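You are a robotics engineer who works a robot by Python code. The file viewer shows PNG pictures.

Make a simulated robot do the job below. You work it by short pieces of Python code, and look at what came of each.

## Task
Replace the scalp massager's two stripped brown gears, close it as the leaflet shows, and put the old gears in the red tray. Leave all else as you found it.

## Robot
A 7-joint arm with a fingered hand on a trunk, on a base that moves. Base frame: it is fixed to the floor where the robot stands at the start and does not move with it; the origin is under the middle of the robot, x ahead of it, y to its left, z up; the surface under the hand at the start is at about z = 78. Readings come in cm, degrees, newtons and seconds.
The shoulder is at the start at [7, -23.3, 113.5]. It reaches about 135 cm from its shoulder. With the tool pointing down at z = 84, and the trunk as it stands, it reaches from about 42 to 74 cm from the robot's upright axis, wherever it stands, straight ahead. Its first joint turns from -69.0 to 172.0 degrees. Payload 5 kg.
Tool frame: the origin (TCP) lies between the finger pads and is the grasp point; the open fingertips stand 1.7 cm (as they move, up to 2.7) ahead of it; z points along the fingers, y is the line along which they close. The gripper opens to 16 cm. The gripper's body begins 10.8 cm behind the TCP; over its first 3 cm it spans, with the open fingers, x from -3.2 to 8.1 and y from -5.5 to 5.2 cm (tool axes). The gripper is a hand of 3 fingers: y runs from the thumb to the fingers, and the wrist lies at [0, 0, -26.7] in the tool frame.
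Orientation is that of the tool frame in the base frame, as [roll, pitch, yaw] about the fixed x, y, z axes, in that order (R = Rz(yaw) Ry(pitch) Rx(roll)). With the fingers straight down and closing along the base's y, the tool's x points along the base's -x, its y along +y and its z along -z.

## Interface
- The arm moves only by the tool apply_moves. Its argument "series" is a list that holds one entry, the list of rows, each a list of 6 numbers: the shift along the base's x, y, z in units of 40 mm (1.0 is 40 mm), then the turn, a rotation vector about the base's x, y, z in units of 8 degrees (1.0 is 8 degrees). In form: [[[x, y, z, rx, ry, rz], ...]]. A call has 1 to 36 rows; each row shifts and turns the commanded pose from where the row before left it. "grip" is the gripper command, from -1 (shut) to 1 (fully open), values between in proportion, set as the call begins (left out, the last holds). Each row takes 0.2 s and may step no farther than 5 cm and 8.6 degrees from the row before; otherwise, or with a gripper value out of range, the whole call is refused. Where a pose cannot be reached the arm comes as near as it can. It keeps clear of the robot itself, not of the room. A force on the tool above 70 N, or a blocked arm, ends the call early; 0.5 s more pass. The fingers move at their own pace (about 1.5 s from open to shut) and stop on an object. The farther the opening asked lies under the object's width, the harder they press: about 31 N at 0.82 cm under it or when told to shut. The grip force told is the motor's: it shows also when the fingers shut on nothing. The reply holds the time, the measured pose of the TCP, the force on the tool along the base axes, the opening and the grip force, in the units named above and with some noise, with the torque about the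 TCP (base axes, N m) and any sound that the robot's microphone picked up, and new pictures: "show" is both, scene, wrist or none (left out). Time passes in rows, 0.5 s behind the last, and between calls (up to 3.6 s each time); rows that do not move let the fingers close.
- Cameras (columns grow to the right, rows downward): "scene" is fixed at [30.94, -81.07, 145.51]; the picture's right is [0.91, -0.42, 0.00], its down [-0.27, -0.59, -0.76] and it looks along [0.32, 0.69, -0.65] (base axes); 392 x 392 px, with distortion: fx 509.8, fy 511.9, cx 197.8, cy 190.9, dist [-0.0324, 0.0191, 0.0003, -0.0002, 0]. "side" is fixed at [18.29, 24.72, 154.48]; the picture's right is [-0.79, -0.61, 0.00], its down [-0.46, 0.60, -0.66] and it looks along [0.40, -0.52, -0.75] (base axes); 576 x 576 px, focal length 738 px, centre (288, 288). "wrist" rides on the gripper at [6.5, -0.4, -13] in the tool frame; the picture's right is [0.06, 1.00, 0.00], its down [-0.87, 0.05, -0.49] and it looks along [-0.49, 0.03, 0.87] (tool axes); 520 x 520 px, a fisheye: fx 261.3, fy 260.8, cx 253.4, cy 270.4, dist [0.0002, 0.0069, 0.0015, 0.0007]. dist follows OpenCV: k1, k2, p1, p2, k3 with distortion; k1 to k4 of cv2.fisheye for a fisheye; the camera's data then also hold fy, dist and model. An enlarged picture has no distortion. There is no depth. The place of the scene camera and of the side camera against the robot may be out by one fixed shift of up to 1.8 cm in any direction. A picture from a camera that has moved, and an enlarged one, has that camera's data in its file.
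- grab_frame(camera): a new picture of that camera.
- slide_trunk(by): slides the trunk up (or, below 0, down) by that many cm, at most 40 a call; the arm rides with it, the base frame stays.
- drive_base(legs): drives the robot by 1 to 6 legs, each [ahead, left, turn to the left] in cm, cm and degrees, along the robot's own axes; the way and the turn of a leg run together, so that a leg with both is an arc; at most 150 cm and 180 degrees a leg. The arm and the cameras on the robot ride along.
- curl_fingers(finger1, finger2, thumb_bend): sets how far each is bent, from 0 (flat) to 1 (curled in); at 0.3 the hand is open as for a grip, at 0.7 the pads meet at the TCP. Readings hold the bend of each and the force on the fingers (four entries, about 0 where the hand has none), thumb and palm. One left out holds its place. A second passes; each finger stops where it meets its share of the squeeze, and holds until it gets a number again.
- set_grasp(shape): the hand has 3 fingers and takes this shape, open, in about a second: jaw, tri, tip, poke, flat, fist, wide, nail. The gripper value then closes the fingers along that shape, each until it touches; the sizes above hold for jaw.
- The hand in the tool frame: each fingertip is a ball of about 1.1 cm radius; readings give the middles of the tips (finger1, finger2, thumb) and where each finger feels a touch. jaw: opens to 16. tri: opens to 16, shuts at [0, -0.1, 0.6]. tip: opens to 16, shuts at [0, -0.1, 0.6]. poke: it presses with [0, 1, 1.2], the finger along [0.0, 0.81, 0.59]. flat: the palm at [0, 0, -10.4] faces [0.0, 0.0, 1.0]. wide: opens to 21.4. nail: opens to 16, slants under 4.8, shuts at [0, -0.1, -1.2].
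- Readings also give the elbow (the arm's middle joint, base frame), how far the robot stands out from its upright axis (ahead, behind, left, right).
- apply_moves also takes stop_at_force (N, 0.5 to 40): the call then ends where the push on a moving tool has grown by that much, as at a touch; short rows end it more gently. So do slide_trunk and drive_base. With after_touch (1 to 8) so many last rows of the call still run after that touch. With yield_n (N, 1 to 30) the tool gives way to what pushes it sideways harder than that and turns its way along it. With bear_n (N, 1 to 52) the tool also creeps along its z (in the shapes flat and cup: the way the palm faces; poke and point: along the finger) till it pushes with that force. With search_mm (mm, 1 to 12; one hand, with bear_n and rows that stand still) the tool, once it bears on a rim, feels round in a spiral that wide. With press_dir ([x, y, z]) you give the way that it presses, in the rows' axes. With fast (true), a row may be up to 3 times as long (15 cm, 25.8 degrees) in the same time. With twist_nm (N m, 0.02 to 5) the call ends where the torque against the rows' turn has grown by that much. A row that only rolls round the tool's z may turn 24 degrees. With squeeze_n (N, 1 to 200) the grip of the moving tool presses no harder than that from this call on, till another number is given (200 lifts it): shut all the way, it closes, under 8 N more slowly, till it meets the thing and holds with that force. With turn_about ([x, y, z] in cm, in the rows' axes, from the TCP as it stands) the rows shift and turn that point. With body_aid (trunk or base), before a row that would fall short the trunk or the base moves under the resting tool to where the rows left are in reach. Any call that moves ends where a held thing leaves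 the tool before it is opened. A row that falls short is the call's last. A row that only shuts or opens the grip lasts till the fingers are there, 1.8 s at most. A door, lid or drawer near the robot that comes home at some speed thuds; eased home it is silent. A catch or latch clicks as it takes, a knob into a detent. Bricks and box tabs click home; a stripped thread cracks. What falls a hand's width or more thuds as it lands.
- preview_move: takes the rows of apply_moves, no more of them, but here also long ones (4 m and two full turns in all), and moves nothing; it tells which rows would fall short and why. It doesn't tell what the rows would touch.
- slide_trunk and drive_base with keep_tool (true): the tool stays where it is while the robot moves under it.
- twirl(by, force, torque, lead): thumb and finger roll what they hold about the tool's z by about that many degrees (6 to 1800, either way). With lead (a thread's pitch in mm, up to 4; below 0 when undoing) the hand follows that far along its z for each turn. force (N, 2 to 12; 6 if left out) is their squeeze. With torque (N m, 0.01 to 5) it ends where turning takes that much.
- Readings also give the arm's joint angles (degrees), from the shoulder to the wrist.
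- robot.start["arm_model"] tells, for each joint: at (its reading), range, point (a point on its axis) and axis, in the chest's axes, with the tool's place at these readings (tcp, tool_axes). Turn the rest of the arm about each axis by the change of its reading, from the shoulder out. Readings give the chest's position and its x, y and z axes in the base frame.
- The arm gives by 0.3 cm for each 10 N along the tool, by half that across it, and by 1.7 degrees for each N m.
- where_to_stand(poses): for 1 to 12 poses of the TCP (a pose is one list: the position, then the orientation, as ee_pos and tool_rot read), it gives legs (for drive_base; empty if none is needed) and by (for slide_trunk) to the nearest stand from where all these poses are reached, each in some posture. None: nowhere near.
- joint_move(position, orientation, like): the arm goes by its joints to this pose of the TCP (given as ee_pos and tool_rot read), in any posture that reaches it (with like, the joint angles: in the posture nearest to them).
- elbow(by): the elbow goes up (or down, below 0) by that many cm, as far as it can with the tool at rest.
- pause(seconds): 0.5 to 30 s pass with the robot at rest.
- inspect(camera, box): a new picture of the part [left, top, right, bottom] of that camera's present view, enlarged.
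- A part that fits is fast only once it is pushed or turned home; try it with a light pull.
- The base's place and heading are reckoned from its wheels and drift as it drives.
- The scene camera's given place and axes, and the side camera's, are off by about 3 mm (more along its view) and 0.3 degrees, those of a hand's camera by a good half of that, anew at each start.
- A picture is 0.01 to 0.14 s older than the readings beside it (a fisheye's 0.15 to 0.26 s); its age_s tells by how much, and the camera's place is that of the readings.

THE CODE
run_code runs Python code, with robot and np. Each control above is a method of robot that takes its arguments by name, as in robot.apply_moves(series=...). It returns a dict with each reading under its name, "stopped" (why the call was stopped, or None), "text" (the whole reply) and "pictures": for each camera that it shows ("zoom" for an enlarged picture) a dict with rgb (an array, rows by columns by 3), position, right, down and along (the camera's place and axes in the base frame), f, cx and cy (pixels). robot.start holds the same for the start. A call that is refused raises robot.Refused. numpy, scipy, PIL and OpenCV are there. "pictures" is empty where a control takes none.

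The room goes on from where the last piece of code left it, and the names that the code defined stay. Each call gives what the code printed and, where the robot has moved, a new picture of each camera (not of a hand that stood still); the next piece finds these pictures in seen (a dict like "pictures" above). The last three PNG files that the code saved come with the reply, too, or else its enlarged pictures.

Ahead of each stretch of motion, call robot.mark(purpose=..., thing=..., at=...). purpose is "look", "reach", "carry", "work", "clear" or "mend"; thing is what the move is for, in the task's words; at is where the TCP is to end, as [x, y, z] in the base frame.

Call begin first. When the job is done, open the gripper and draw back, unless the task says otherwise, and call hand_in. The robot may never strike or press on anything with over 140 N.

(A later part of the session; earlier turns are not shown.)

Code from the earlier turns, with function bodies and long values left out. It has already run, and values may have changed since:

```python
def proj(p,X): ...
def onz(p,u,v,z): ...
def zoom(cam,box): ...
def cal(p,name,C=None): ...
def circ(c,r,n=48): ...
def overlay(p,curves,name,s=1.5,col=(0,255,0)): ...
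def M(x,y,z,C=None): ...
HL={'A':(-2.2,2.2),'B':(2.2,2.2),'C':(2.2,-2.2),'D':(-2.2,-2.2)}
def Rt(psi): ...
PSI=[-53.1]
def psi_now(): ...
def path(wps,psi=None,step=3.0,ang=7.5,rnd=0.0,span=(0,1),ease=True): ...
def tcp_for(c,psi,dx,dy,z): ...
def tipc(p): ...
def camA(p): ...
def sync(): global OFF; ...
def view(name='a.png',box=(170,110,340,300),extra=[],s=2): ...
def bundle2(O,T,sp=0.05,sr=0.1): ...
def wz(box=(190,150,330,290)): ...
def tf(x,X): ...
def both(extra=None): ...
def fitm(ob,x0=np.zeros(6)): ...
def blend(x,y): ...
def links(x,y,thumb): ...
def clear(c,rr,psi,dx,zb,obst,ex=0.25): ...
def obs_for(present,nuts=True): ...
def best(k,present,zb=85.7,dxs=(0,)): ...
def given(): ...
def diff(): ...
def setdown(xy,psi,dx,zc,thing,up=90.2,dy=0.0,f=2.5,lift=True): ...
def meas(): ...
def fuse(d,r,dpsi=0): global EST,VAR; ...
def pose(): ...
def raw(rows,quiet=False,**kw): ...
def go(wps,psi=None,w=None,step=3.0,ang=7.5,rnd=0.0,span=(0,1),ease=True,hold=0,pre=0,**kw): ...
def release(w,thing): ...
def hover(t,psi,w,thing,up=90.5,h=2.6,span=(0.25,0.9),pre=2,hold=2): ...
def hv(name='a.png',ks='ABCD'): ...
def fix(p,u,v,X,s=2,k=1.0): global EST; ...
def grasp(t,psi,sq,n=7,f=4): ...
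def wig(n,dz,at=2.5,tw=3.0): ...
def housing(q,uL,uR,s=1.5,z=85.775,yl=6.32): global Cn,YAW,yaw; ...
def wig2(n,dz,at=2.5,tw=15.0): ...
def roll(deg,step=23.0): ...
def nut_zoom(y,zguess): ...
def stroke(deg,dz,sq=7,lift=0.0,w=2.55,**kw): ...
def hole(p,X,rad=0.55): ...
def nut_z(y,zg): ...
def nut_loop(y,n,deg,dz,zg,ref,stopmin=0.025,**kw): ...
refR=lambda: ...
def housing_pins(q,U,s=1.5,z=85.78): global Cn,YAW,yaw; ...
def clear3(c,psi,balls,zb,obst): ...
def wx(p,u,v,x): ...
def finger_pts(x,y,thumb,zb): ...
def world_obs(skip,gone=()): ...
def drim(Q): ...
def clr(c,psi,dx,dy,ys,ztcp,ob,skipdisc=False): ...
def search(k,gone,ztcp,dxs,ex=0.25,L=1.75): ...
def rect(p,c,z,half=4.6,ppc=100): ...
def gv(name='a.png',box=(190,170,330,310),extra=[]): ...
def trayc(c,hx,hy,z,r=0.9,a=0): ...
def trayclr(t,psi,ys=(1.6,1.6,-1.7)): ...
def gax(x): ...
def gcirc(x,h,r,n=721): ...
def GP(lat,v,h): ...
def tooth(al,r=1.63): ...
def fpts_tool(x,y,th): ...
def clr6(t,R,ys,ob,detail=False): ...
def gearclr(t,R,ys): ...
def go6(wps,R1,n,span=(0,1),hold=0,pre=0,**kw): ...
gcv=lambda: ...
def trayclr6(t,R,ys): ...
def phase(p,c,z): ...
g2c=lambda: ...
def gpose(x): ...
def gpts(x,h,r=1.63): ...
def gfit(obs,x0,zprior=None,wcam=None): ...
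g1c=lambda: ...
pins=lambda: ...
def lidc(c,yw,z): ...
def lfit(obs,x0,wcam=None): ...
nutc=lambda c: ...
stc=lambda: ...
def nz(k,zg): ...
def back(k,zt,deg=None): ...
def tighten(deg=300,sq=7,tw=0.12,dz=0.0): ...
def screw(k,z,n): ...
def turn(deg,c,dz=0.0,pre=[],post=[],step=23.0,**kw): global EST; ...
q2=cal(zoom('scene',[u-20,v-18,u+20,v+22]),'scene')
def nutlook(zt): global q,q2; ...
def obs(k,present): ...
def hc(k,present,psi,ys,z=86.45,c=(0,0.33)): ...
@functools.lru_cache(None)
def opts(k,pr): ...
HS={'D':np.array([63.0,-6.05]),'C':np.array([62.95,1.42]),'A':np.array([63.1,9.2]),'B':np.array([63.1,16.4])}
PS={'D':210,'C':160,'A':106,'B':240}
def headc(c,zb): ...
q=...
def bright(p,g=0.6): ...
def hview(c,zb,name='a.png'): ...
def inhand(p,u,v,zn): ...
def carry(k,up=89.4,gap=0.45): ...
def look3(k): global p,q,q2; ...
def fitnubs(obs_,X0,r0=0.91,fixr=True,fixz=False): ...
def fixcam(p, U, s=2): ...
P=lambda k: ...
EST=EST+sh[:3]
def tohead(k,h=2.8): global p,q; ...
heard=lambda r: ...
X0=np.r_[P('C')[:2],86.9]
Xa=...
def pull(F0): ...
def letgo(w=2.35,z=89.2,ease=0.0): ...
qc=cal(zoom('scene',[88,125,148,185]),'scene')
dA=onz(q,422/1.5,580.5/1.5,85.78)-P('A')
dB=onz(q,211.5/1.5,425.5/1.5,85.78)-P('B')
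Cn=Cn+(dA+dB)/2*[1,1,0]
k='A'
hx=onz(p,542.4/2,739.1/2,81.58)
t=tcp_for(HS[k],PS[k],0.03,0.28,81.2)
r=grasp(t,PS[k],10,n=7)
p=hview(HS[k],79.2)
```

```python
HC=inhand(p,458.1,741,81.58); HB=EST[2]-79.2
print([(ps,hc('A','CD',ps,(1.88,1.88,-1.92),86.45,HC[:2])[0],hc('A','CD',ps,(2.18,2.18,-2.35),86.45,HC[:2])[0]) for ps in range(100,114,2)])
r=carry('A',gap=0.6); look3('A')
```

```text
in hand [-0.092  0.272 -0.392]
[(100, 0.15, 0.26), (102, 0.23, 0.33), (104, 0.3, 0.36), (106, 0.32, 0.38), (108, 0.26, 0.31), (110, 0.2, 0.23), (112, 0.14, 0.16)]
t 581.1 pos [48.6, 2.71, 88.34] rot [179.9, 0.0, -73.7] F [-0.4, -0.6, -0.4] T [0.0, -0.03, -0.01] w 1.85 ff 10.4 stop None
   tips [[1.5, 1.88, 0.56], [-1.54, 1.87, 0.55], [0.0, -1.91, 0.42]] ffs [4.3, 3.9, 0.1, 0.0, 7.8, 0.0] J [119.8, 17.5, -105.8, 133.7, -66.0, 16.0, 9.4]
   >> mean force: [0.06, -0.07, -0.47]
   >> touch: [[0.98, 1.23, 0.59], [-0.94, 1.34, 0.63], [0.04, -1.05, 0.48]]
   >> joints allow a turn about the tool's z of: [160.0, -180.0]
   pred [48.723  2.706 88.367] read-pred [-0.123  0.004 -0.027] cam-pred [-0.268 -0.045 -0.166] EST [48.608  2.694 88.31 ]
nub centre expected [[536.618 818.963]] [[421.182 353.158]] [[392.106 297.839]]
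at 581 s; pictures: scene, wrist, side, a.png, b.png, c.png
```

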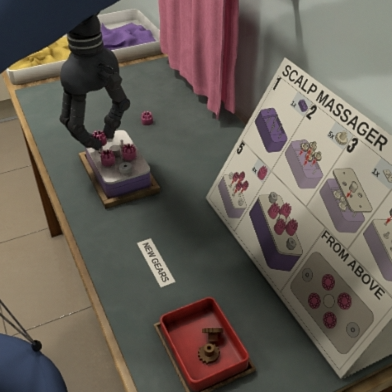

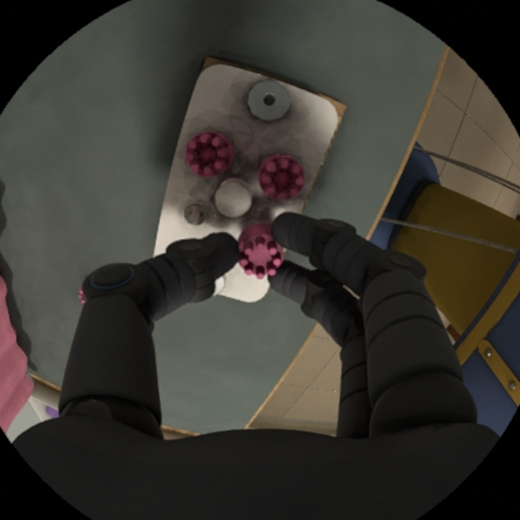

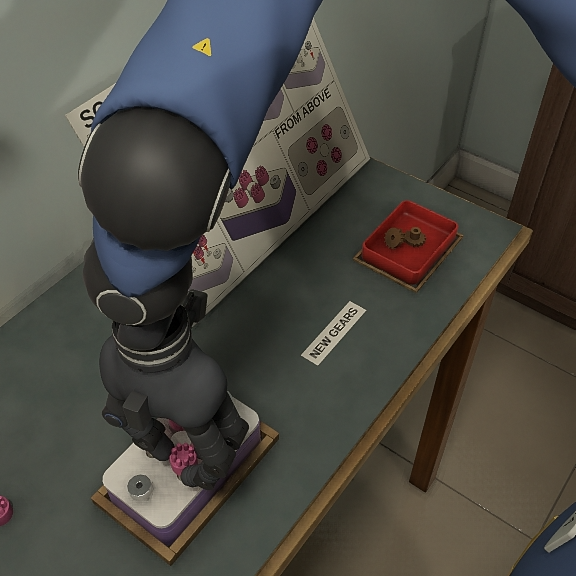

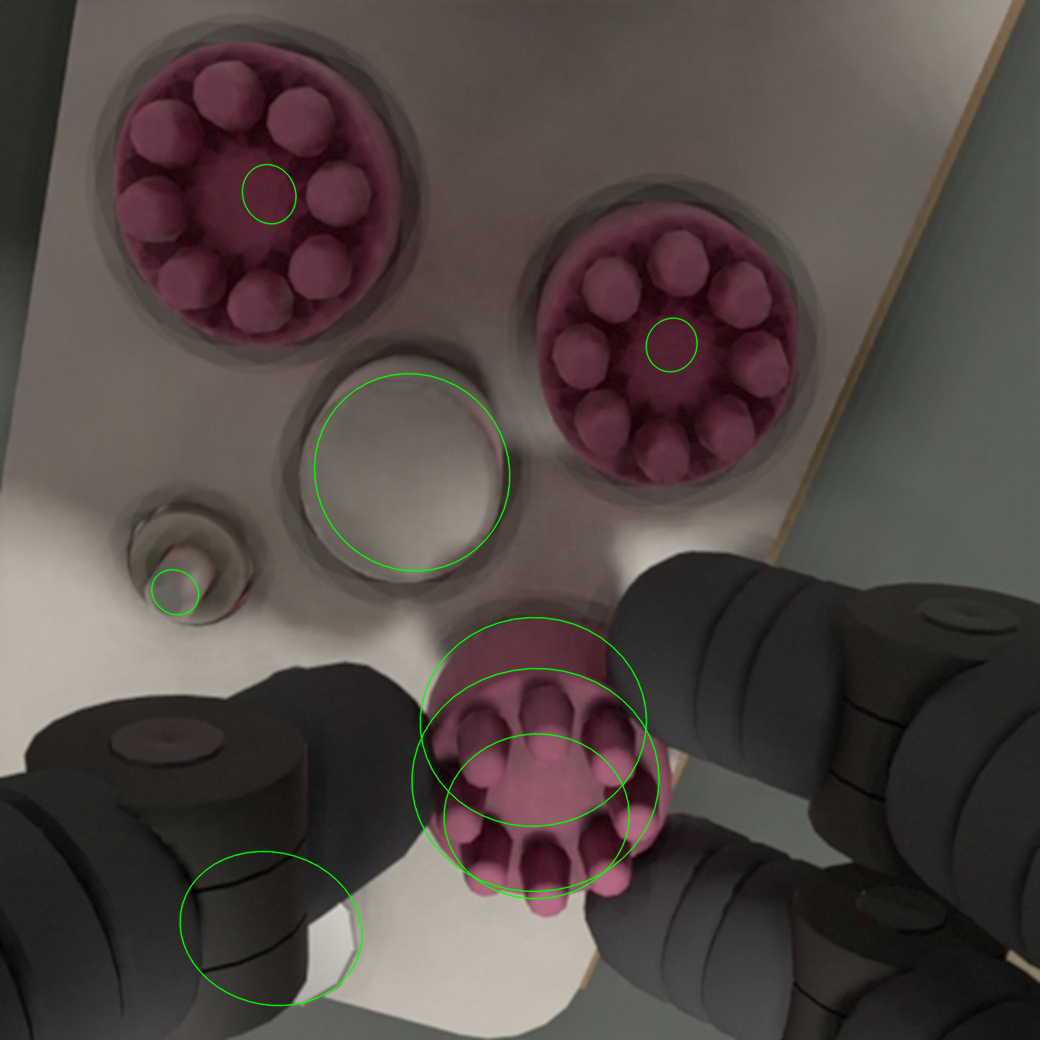

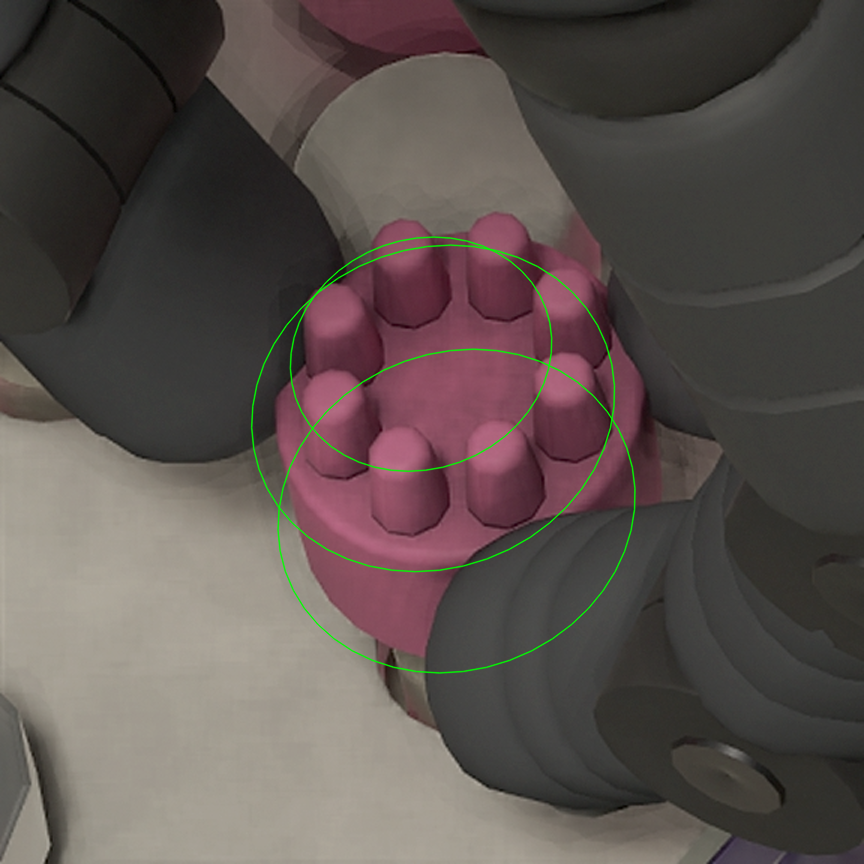

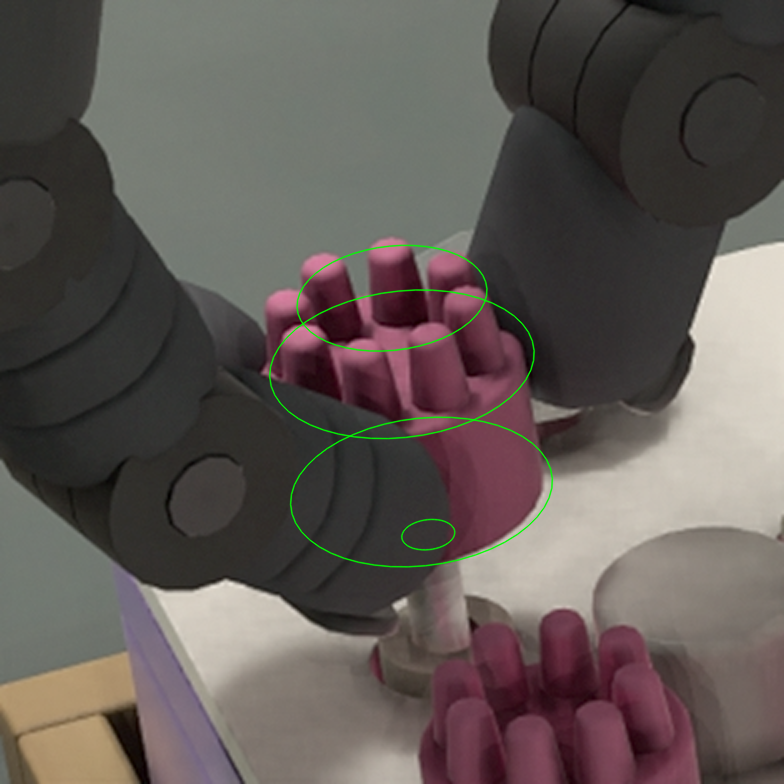

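```python
X0=np.r_[P('A')[:2],EST[2]-HB+2.38]
Xa=fitnubs([(q,1.5,[(497,238),(564,294),(566,378),(497,446),(400,453),(335,396),(334,311),(403,245)]),(q2,2,[(392,252),(450,266),(467,299),(433,336),(365,351),(304,339),(286,303),(323,267)])],X0); print(Xa-X0)
```

```text
fit [48.264  2.576 88.803 20.363  0.909] rms 0.011
[-0.173 -0.143  0.1  ]
at 581 s; pictures: none, as the robot has not moved
```

```python
r=raw([[0.025/4,0.04/4,-0.15/4,0,0,0]]+[[0,0,-0.2/4,0,0,0]]*4+[[0]*6],stop_at_force=4,grip=-1,squeeze_n=12)
print('bottom',EST[2]-HB)
look3('A')
```

```text
t 582.5 pos [48.69, 2.75, 87.47] rot [179.9, 0.0, -73.7] F [0.6, -0.2, 0.7] T [0.03, -0.05, 0.0] w 1.76 ff 11.9 stop None
   tips [[1.47, 1.86, 0.63], [-1.47, 1.74, 0.6], [0.0, -1.91, 0.42]] ffs [5.4, 4.6, 0.0, 0.0, 11.2, 0.0] J [119.0, 17.1, -106.3, 133.5, -66.0, 15.0, 9.3]
   >> touch: [[1.07, 1.18, 0.56], [-0.83, 1.26, 0.49], [-0.11, -1.14, 0.57]]
   >> joints allow a turn about the tool's z of: [160.0, -180.0]
   pred [48.633  2.734 87.36 ] read-pred [0.057 0.016 0.11 ] cam-pred [0.022 0.037 0.091] EST [48.649  2.745 87.401]
bottom 85.41429294102122
nub centre expected [[542.117 816.031]] [[421.481 346.128]] [[383.908 294.811]]
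at 583 s; pictures: scene, wrist, side, a.png, b.png, c.png
```

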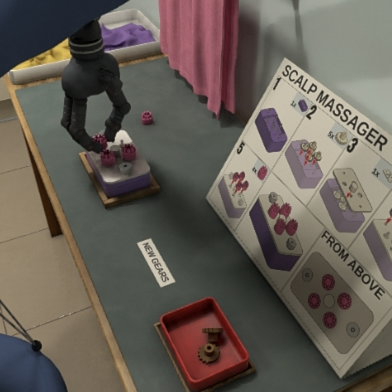

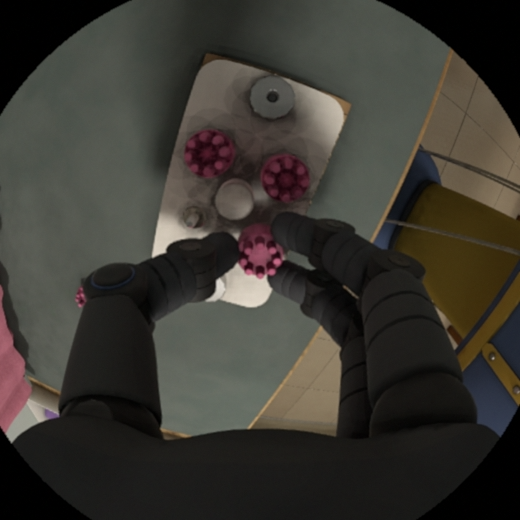

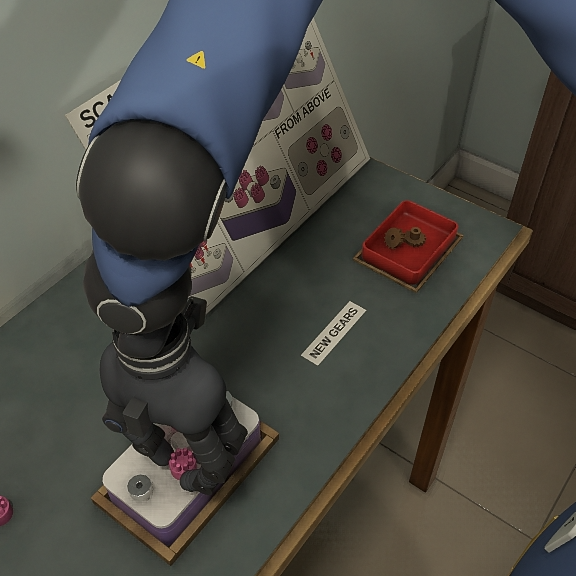

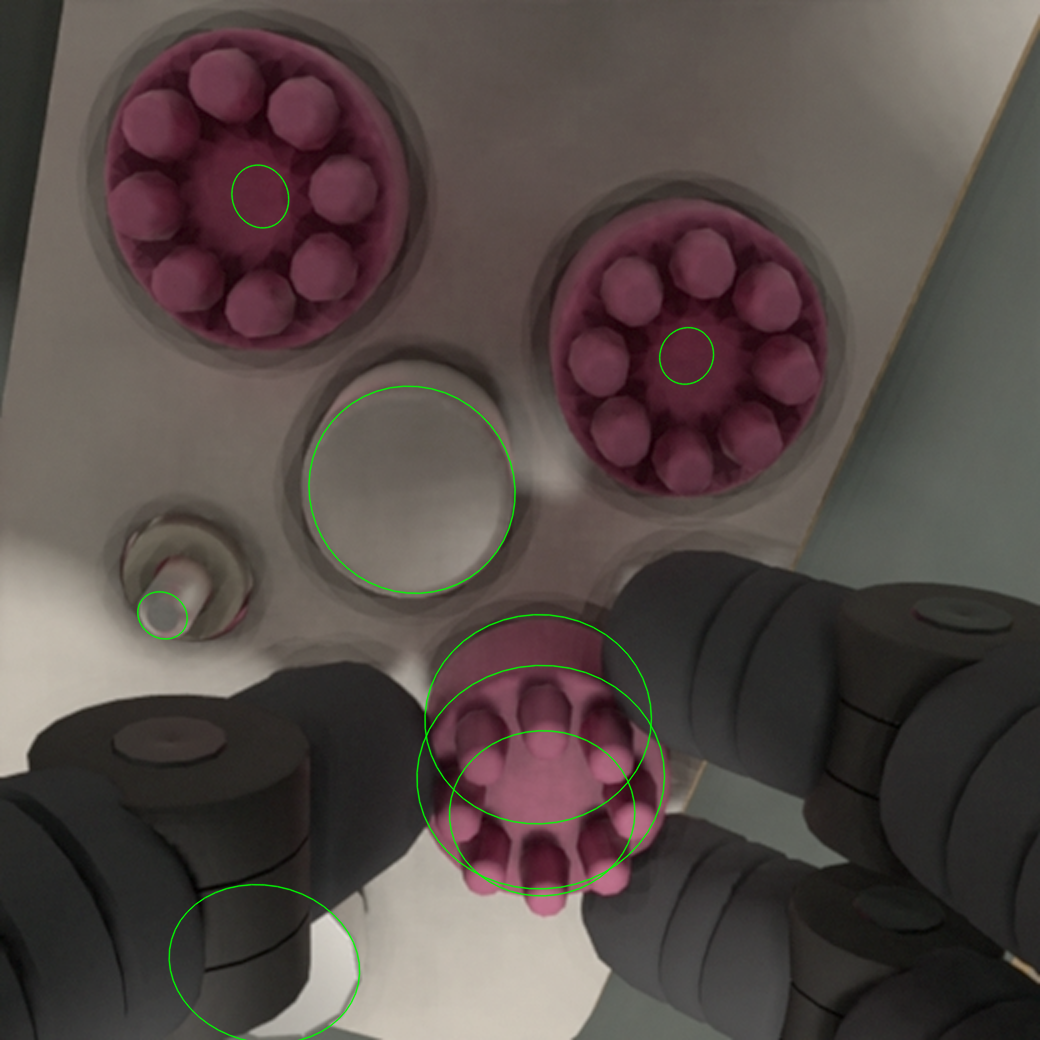

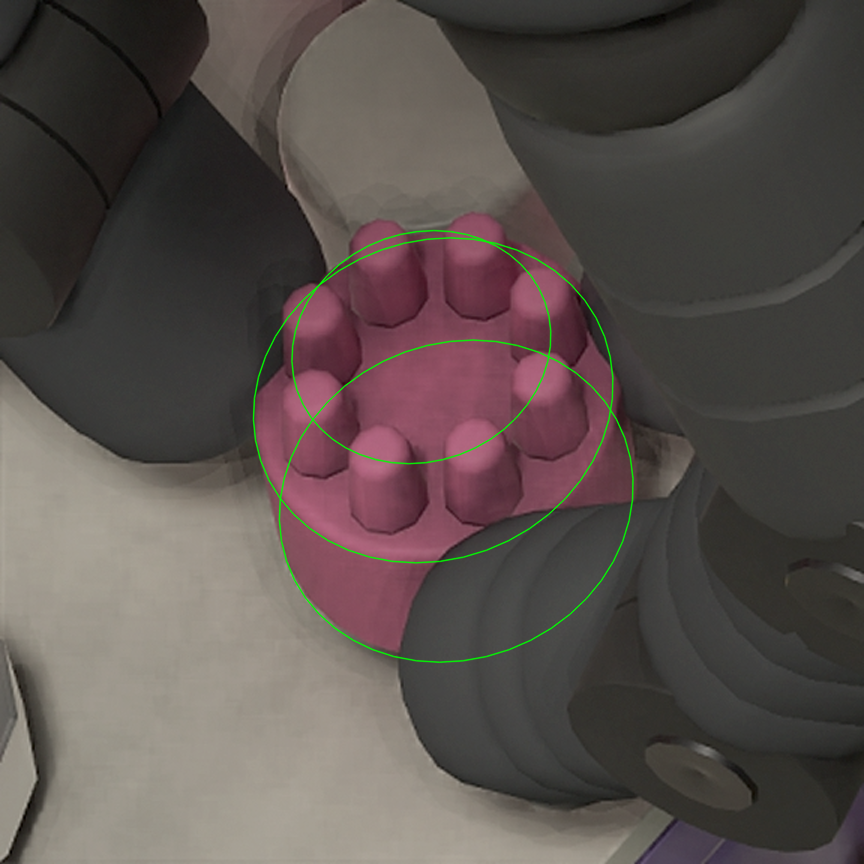

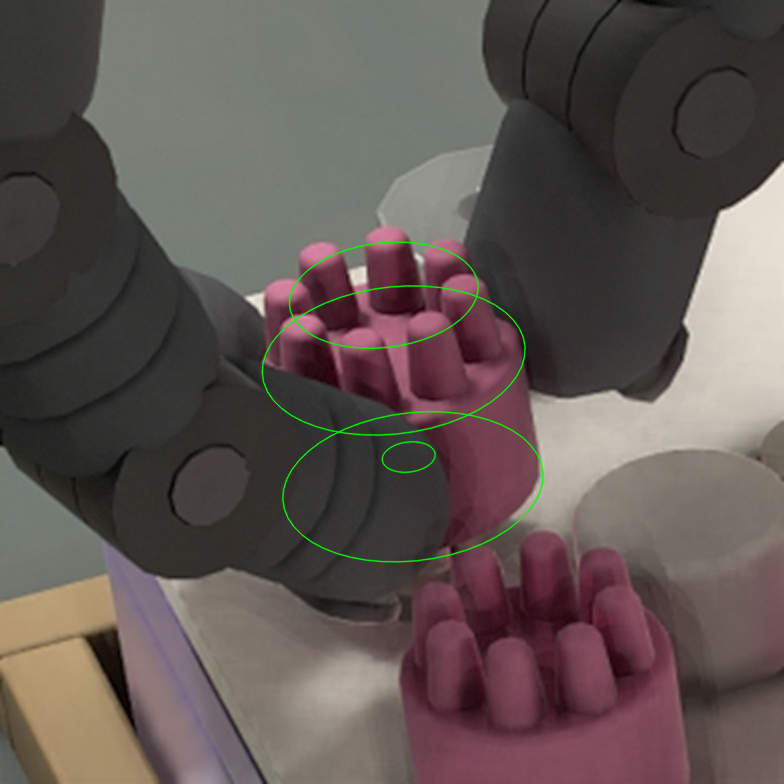

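```python
robot.mark(purpose='work',thing='massage head',at=[float(EST[0]),float(EST[1]),86.45])
r=raw([[0]*6]*9,bear_n=13,grip=-1,squeeze_n=15)
print(heard(r),'bottom',EST[2]-HB)
def pull(F0,tgt=1.8,k=20.0):
    dz=(F0+tgt)/k
    r=raw([[0,0,dz/4/4,0,0,0]]*4+[[0]*6]*3); print('pull',r['mean force'],heard(r)); return r
look3('A')
if heard(r)==['heard: snap']: r=pull(r['ft_force'][2])
```

```text
t 584.7 pos [48.67, 2.77, 86.36] rot [179.9, 0.0, -73.7] F [0.6, 1.3, 7.5] T [-0.02, 0.04, -0.05] w 1.8 ff 15.4 stop None
   tips [[1.47, 1.86, 0.63], [-1.55, 1.72, 0.54], [0.04, -1.88, 0.38]] ffs [7.6, 7.7, 0.0, 0.0, 14.0, 0.1] J [118.0, 16.9, -106.8, 133.4, -65.9, 13.8, 9.2]
   >> mean force: [0.85, 0.27, 6.35]
   >> touch: [[1.03, 1.21, 0.63], [-0.85, 1.33, 0.56], [-0.12, -1.02, 0.33]]
   >> joints allow a turn about the tool's z of: [160.0, -180.0]
   >> heard: snap
   pred [48.649  2.745 87.401] read-pred [ 0.021  0.025 -1.041] cam-pred [ 0.066  0.046 -0.91 ] EST [48.664  2.757 86.43 ]
['heard: snap'] bottom 84.44320172830967
nub centre expected [[543.824 815.494]] [[422.443 355.507]] [[376.544 295.135]]
t 586.2 pos [48.7, 2.82, 86.5] rot [179.9, 0.0, -73.7] F [0.6, 1.5, -2.4] T [0.0, -0.01, 0.01] w 1.8 ff 14.9 stop None
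   tips [[1.47, 1.86, 0.63], [-1.5, 1.79, 0.6], [0.04, -1.88, 0.38]] ffs [7.0, 7.2, 0.0, 0.0, 12.1, 0.1] J [118.1, 17.0, -106.6, 133.6, -66.0, 13.9, 9.3]
   >> mean force: [0.52, 0.8, -2.68]
   >> touch: [[1.01, 1.2, 0.6], [-0.99, 1.29, 0.5], [-0.01, -0.98, 0.52]]
   >> joints allow a turn about the tool's z of: [160.0, -180.0]
   pred [48.664  2.757 86.895] read-pred [ 0.036  0.063 -0.395] cam-pred [-0.108 -0.176 -0.384] EST [48.653  2.74  86.692]
pull [0.52, 0.8, -2.68] []
at 586 s; pictures: scene, wrist, side, a.png, b.png, c.png
```

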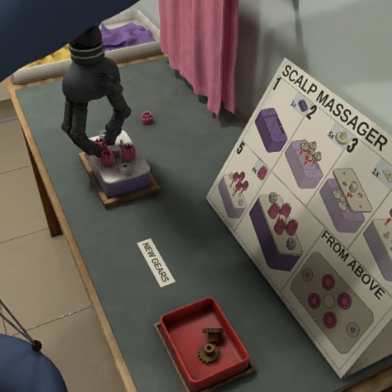

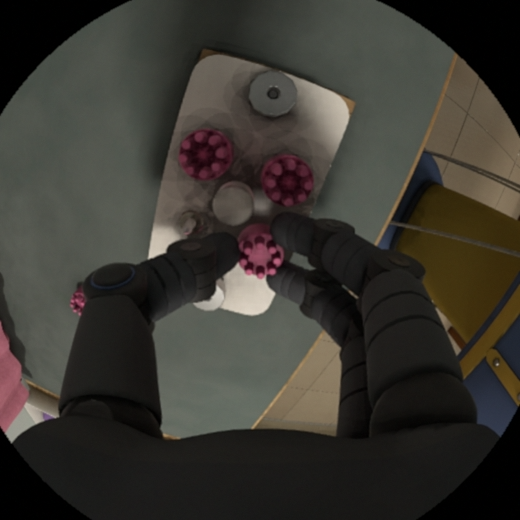

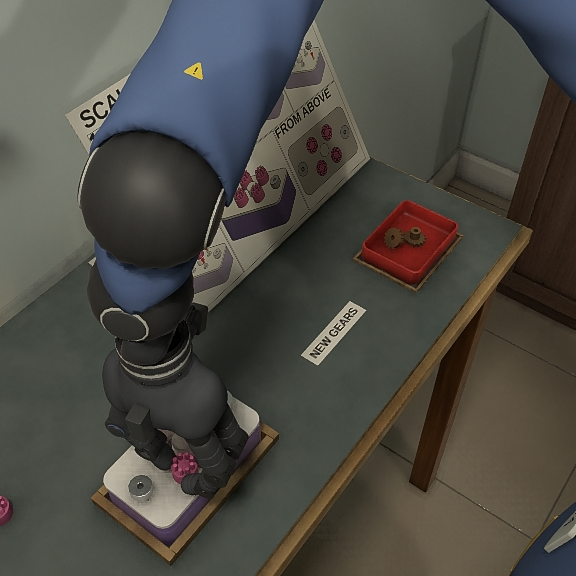

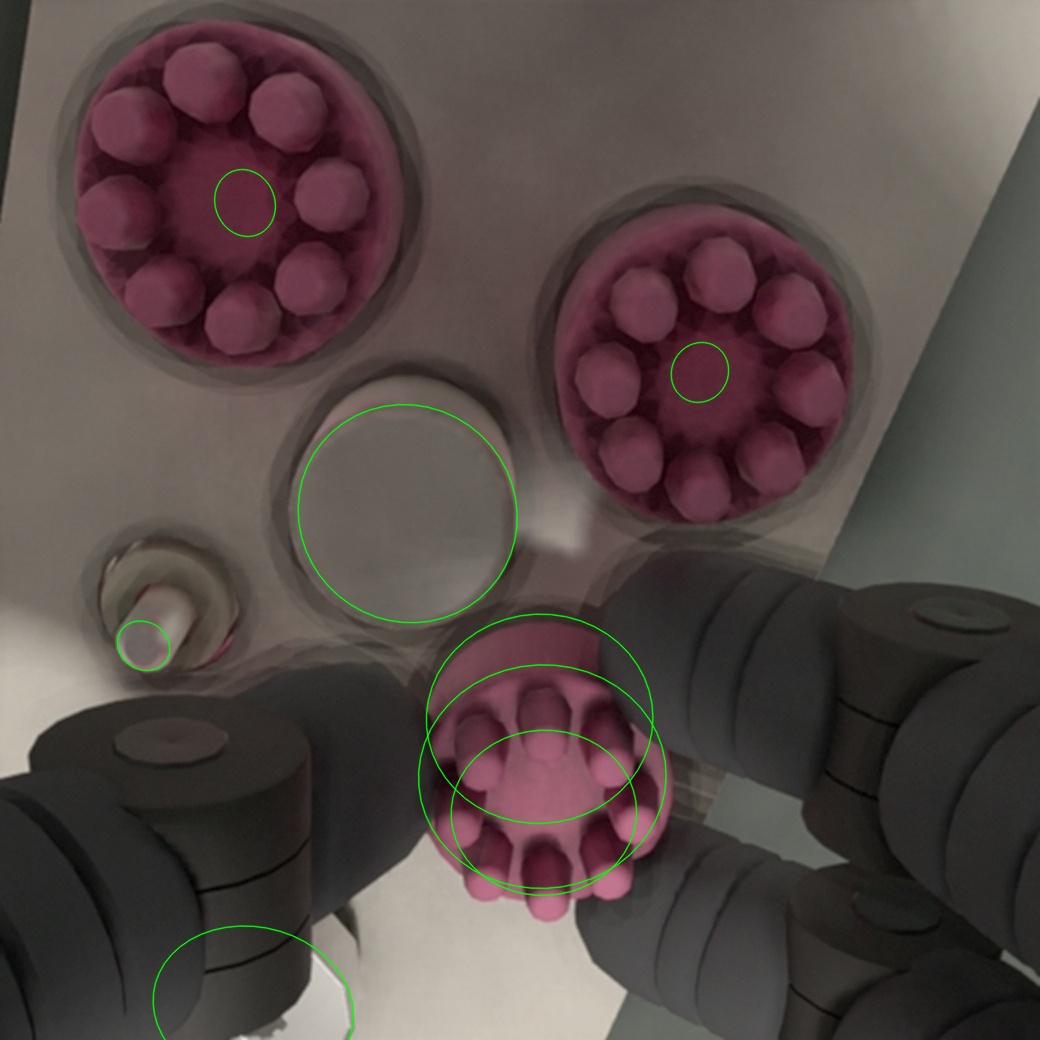

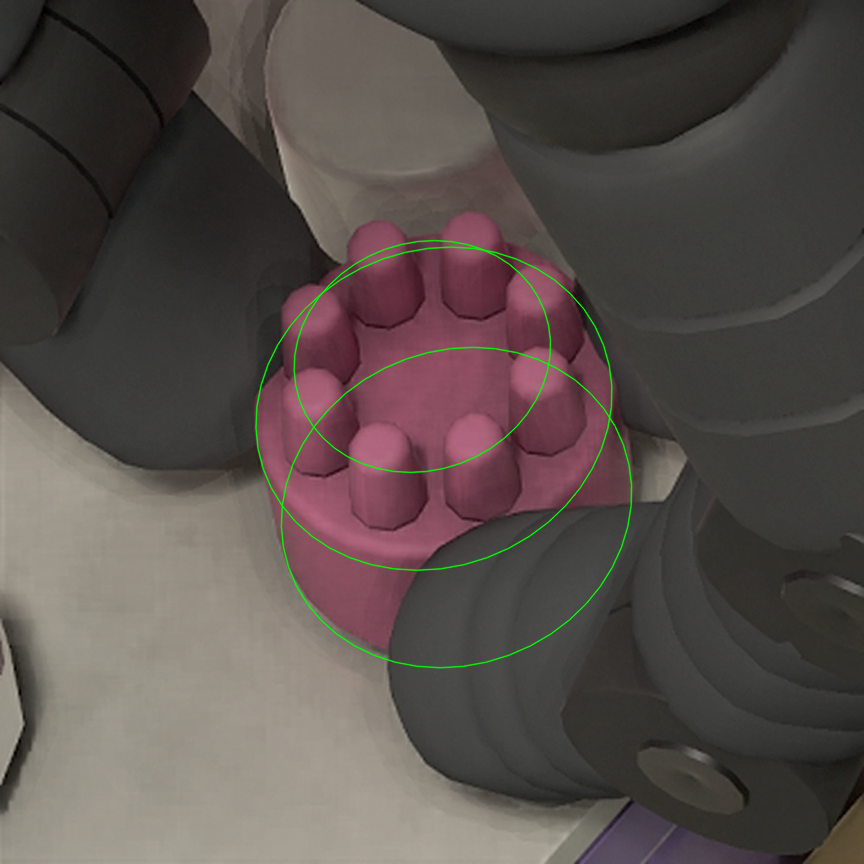

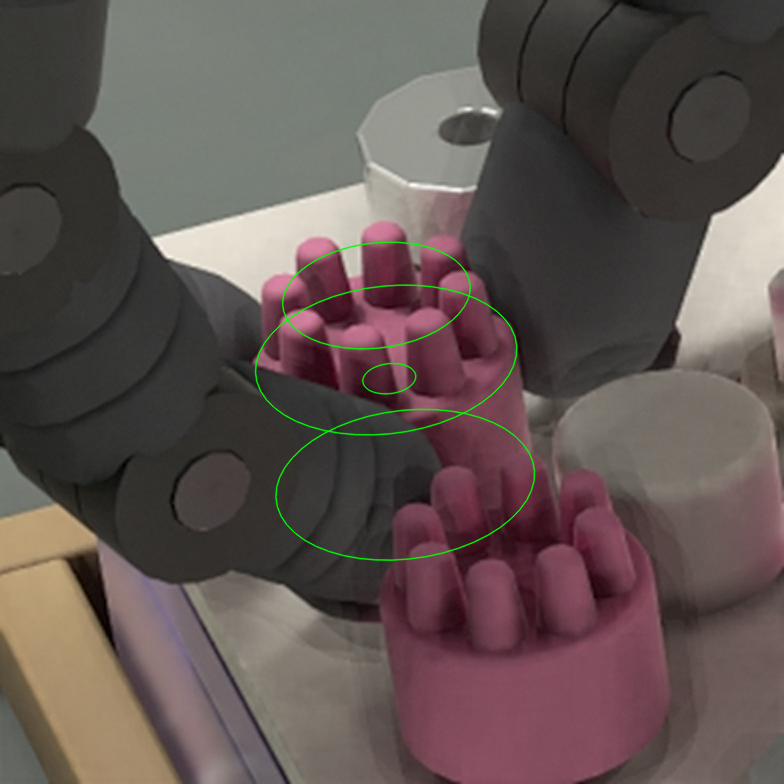

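```python
for rng in (range(24,42,1),range(232,250,1)):
    for cx in (-0.25,-0.12,0,0.12,0.25):
        # fingers close on the head wherever it lies
        cy=0.3; ys=(cy+np.sqrt(2.16**2-(1.47-cx)**2),cy+np.sqrt(2.16**2-(1.47+cx)**2),cy-2.22)
        L=[(min(hc('B','ACD',ps,ys,86.45,(cx,cy))[0],9),hc('B','ACD',ps,(2.2,2.2,-2.3),86.55,(cx,cy))[0],ps) for ps in rng]
        b=max(L,key=lambda a:a[0]+0.5*a[1]); print(cx,b,hc('B','ACD',b[2],ys,86.45,(cx,cy))[1])
```

```text
-0.25 (-0.33, -0.38, 32) [(-0.33, ((-2.2, 2.2), 1.35)), (0.21, ((0, 6.33), 1.2)), (-0.28, ((2.2, -2.2), 1.2))]
-0.12 (-0.23, -0.25, 32) [(-0.23, ((-2.2, 2.2), 1.35)), (0.32, ((0, 6.33), 1.2)), (-0.16, ((2.2, -2.2), 1.2))]
0 (-0.1, -0.19, 31) [(-0.09, ((-2.2, 2.2), 1.35)), (0.44, ((0, 6.33), 1.2)), (-0.1, ((2.2, -2.2), 1.2))]
0.12 (-0.01, -0.02, 32) [(-0.01, ((-2.2, 2.2), 1.35)), (0.53, ((0, 6.33), 1.2)), (0.06, ((2.2, -2.2), 1.2))]
0.25 (0.11, 0.1, 32) [(0.11, ((-2.2, 2.2), 1.35)), (0.67, ((0, 6.33), 1.2)), (0.18, ((2.2, -2.2), 1.2))]
-0.25 (0.14, 0.13, 240) [(0.84, 'rim'), (0.14, ((2.2, -2.2), 1.35)), (0.2, ((-2.2, 2.2), 1.2))]
-0.12 (0.04, -0.05, 241) [(0.84, 'rim'), (0.05, ((2.2, -2.2), 1.35)), (0.04, ((-2.2, 2.2), 1.2))]
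0 (-0.07, -0.16, 241) [(0.84, 'rim'), (-0.07, ((2.2, -2.2), 1.35)), (-0.07, ((-2.2, 2.2), 1.2))]
0.12 (-0.18, -0.28, 241) [(0.84, 'rim'), (-0.18, ((2.2, -2.2), 1.35)), (-0.18, ((-2.2, 2.2), 1.2))]
0.25 (-0.29, -0.4, 241) [(0.84, 'rim'), (-0.29, ((2.2, -2.2), 1.35)), (-0.29, ((-2.2, 2.2), 1.2))]
at 586 s; pictures: none, as the robot has not moved
```

```python
PS['B']=32
def tohead(k,h=2.8,dx=0.0,dy=0.25):
    global p,q
    t=tcp_for(HS[k],PS[k],dx,dy,81.15)
    robot.mark(purpose='reach',thing='massage head',at=[float(x) for x in t])
    r=go([[EST[0],EST[1],90.0],[t[0],t[1],89.4],t+[0,0,h]],PS[k],w=2.9,step=2.6,ang=8.2,rnd=2.2,span=(0.05,0.85),hold=2)
    p=wz((170,110,340,300)); overlay(bright(p,0.7),tipc(p)+headc(HS[k],79.2),'a.png',2); print(proj(p,np.r_[HS[k],81.58])*2)
    q=cal(zoom('side',[120,380,250,510]),'side')
    overlay(q,[circ(M(*HL[k],85.78),0.27) for k in HL]+[circ(M(0,-6.33,85.775),1.2),circ(M(0,6.33,85.775),1.2)],'b.png',1.5)
    print({j:(proj(q,P(j))[0]*1.5).round(1) for j in HL})
    return r
t=tcp_for(HS['B'],32,0.2,0.2,81.15)
rows,_=path([[EST[0],EST[1],90.0],[t[0],t[1],89.4],t],32,2.6,8.2,2.2,(0.15,0.75))
pv=robot.preview_move(series=[rows]); print(pv['text'][:400])
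if 'short' not in pv['text'] or 'no row' in pv['text'].lower() or 'none' in pv['text'].lower():
    r=letgo(ease=0.08)
    if not r['stopped']: r=tohead('B',dx=0.2,dy=0.2)
    qc=cal(zoom('scene',[88,125,148,185]),'scene'); overlay(qc,sum([headc(P(j),84.58) for j in 'ACD'],[]),'c.png',2.4)
```

```text
every row is in reach
fingertips at the last pose, as now bent (base frame): [[61.2, 17.0, 80.5], [63.8, 18.6, 80.4], [64.5, 14.7, 80.7]]
t 588.8 pos [48.78, 2.74, 89.23] rot [-179.6, -0.3, -74.2] F [-0.6, -0.2, 0.2] T [0.0, 0.04, -0.01] w 2.36 ff 0.0 stop None
   tips [[1.47, 2.18, 0.6], [-1.5, 2.17, 0.56], [-0.06, -2.34, 0.34]] ffs [0.0, 0.0, 0.1, 0.0, 0.1, 0.0] J [120.1, 17.5, -104.8, 133.6, -66.9, 16.6, 10.0]
   >> joints allow a turn about the tool's z of: [160.0, -180.0]
   pred [48.653  2.737 89.2  ] read-pred [0.127 0.003 0.03 ] cam-pred [-0.016 -0.021 -0.037] EST [48.67   2.734 89.199]
t 591.7 pos [63.39, 16.36, 83.88] rot [179.7, -0.3, -148.1] F [-0.4, -0.1, 0.7] T [-0.01, 0.02, -0.01] w 2.95 ff 0.0 stop None
   tips [[1.5, 2.45, 0.6], [-1.47, 2.48, 0.57], [0.03, -2.62, 0.43]] ffs [0.0, 0.1, 0.1, 0.0, 0.1, 0.0] J [112.7, 4.4, -109.1, 105.7, -67.5, 17.2, 68.9]
   >> mean force: [0.58, 0.64, -0.36]
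   >> joints allow a turn about the tool's z of: [100.0, -250.0]
   pred [63.376 16.336 83.95 ] read-pred [ 0.014  0.024 -0.07 ] cam-pred [-0.18  -0.009 -0.181] EST [63.312 16.342 83.854]
[[531.435 747.689]]
{'A': array([421.5, 580.1]), 'B': array([212.4, 426. ]), 'C': array([403. , 231.1]), 'D': array([610.2, 376.1])}
at 592 s; pictures: scene, wrist, side, a.png, b.png, c.png
```

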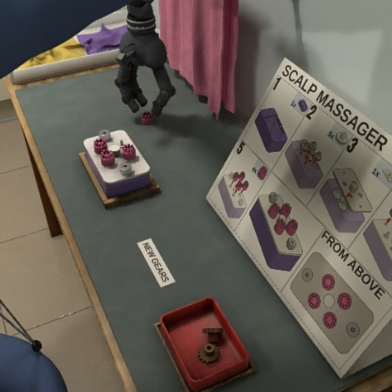

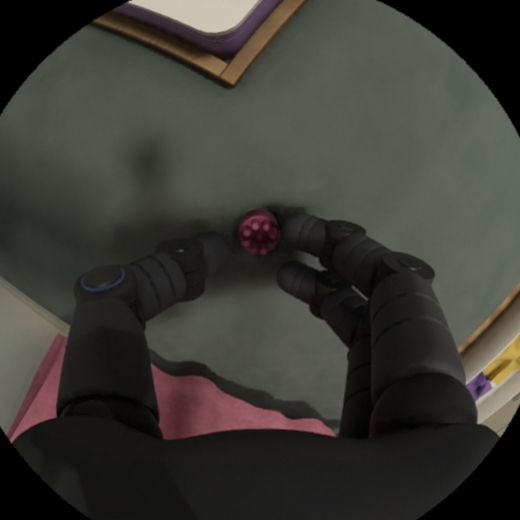

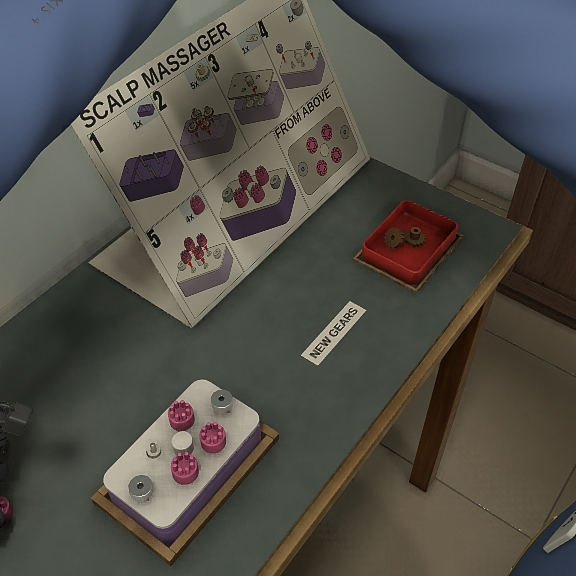

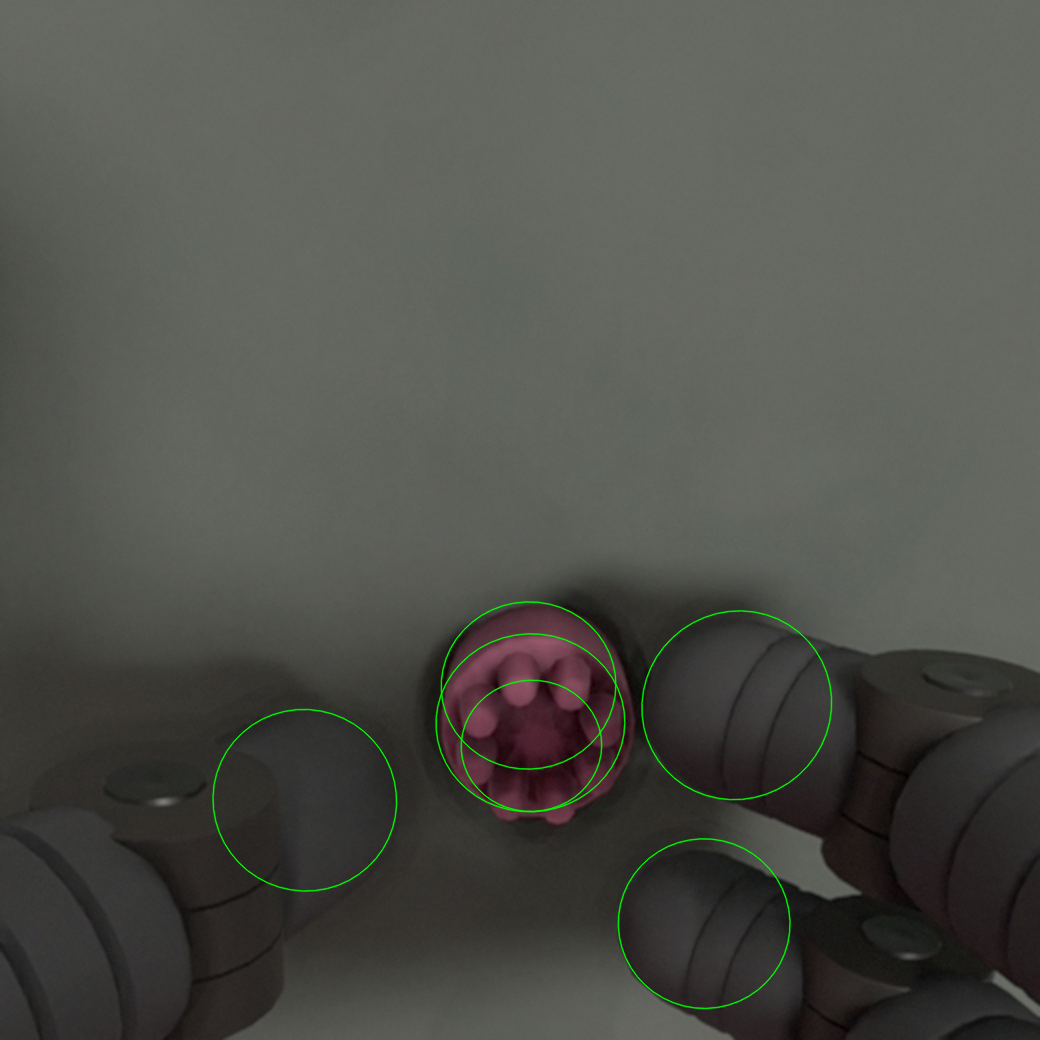

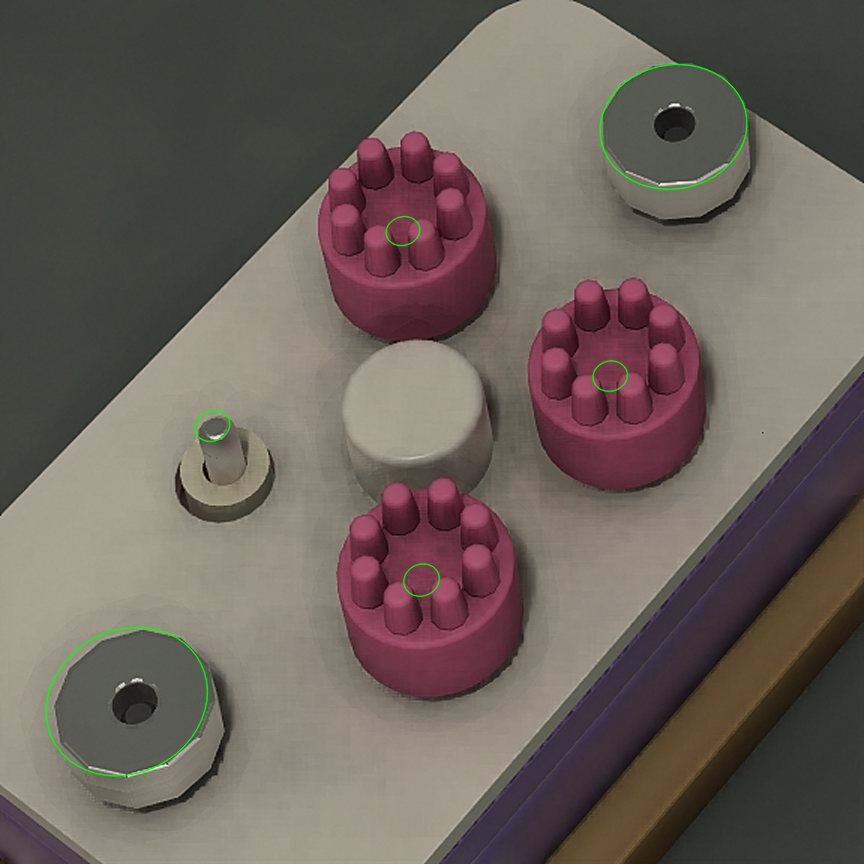

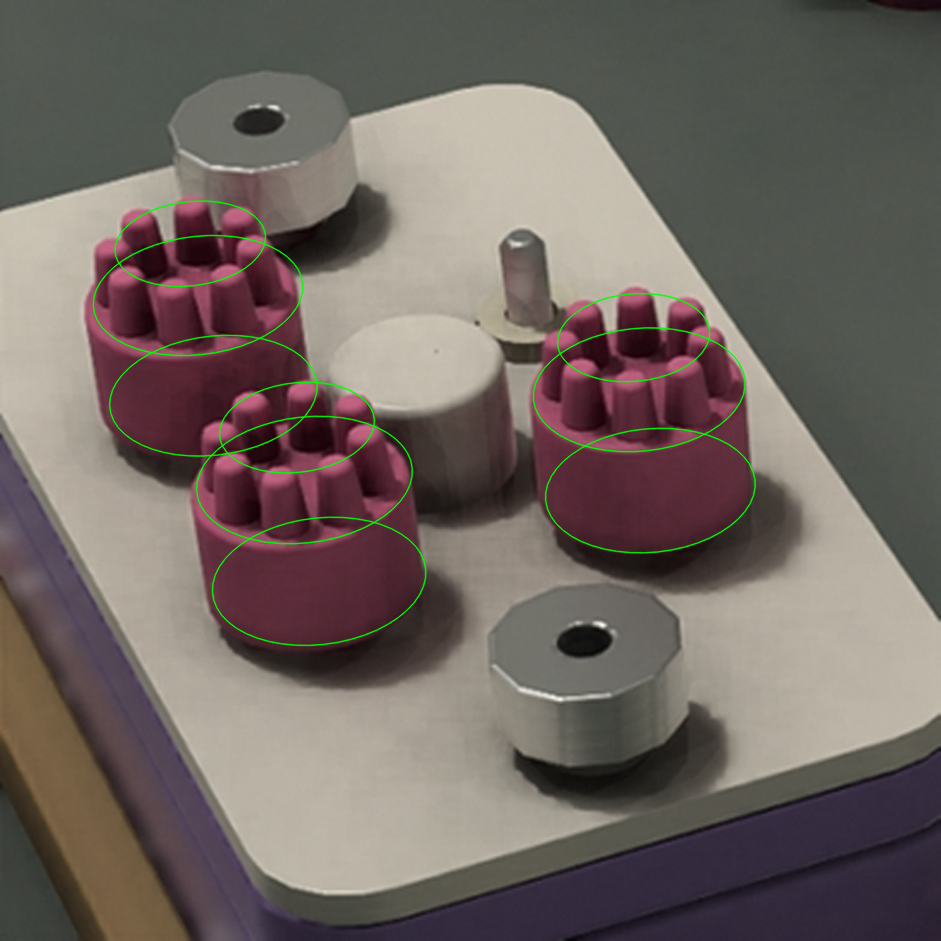

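```python
housing_pins(q,dict(A=(427.5,582),B=(215,428.5),C=(406,231),D=(615,376)))
k='B'
hx=onz(p,538.9/2,751.1/2,81.58); print(hx, Rt(32).inv().apply(hx-EST)); HS[k]=hx[:2]
t=tcp_for(HS[k],PS[k],0.22,0.2,81.2)
r=go([t+[0,0,1.8],t],PS[k],step=0.8,rnd=0.4,span=(0,0.3),stop_at_force=4)
p=hview(HS[k],79.2); print(Rt(32).inv().apply(np.r_[HS[k],0]-EST))
```

```text
[50.596  0.519  0.   ] 1.0462001055823704 [ 0.017 -0.008 -0.013 -0.019 -0.012  0.018  0.008  0.008  0.005]
[63.082 16.511 81.58 ] [0.106 0.266 2.274]
t 593.2 pos [63.36, 16.42, 81.31] rot [179.9, 0.5, -148.0] F [-0.2, -0.3, -0.3] T [0.01, 0.0, -0.02] w 2.95 ff 0.2 stop None
   tips [[1.5, 2.45, 0.6], [-1.47, 2.48, 0.57], [0.03, -2.62, 0.43]] ffs [0.0, 0.0, 0.1, 0.0, 0.0, 0.1] J [111.3, 4.0, -110.4, 105.9, -66.1, 14.9, 69.3]
   >> joints allow a turn about the tool's z of: [100.0, -250.0]
   pred [63.374 16.458 81.2  ] read-pred [-0.014 -0.038  0.11 ] cam-pred [0.053 0.216 0.098] EST [63.383 16.501 81.25 ]
nubs at [[439.948 663.152]]
[ 0.25   0.169 81.25 ]
at 593 s; pictures: scene, wrist, side, a.png
```

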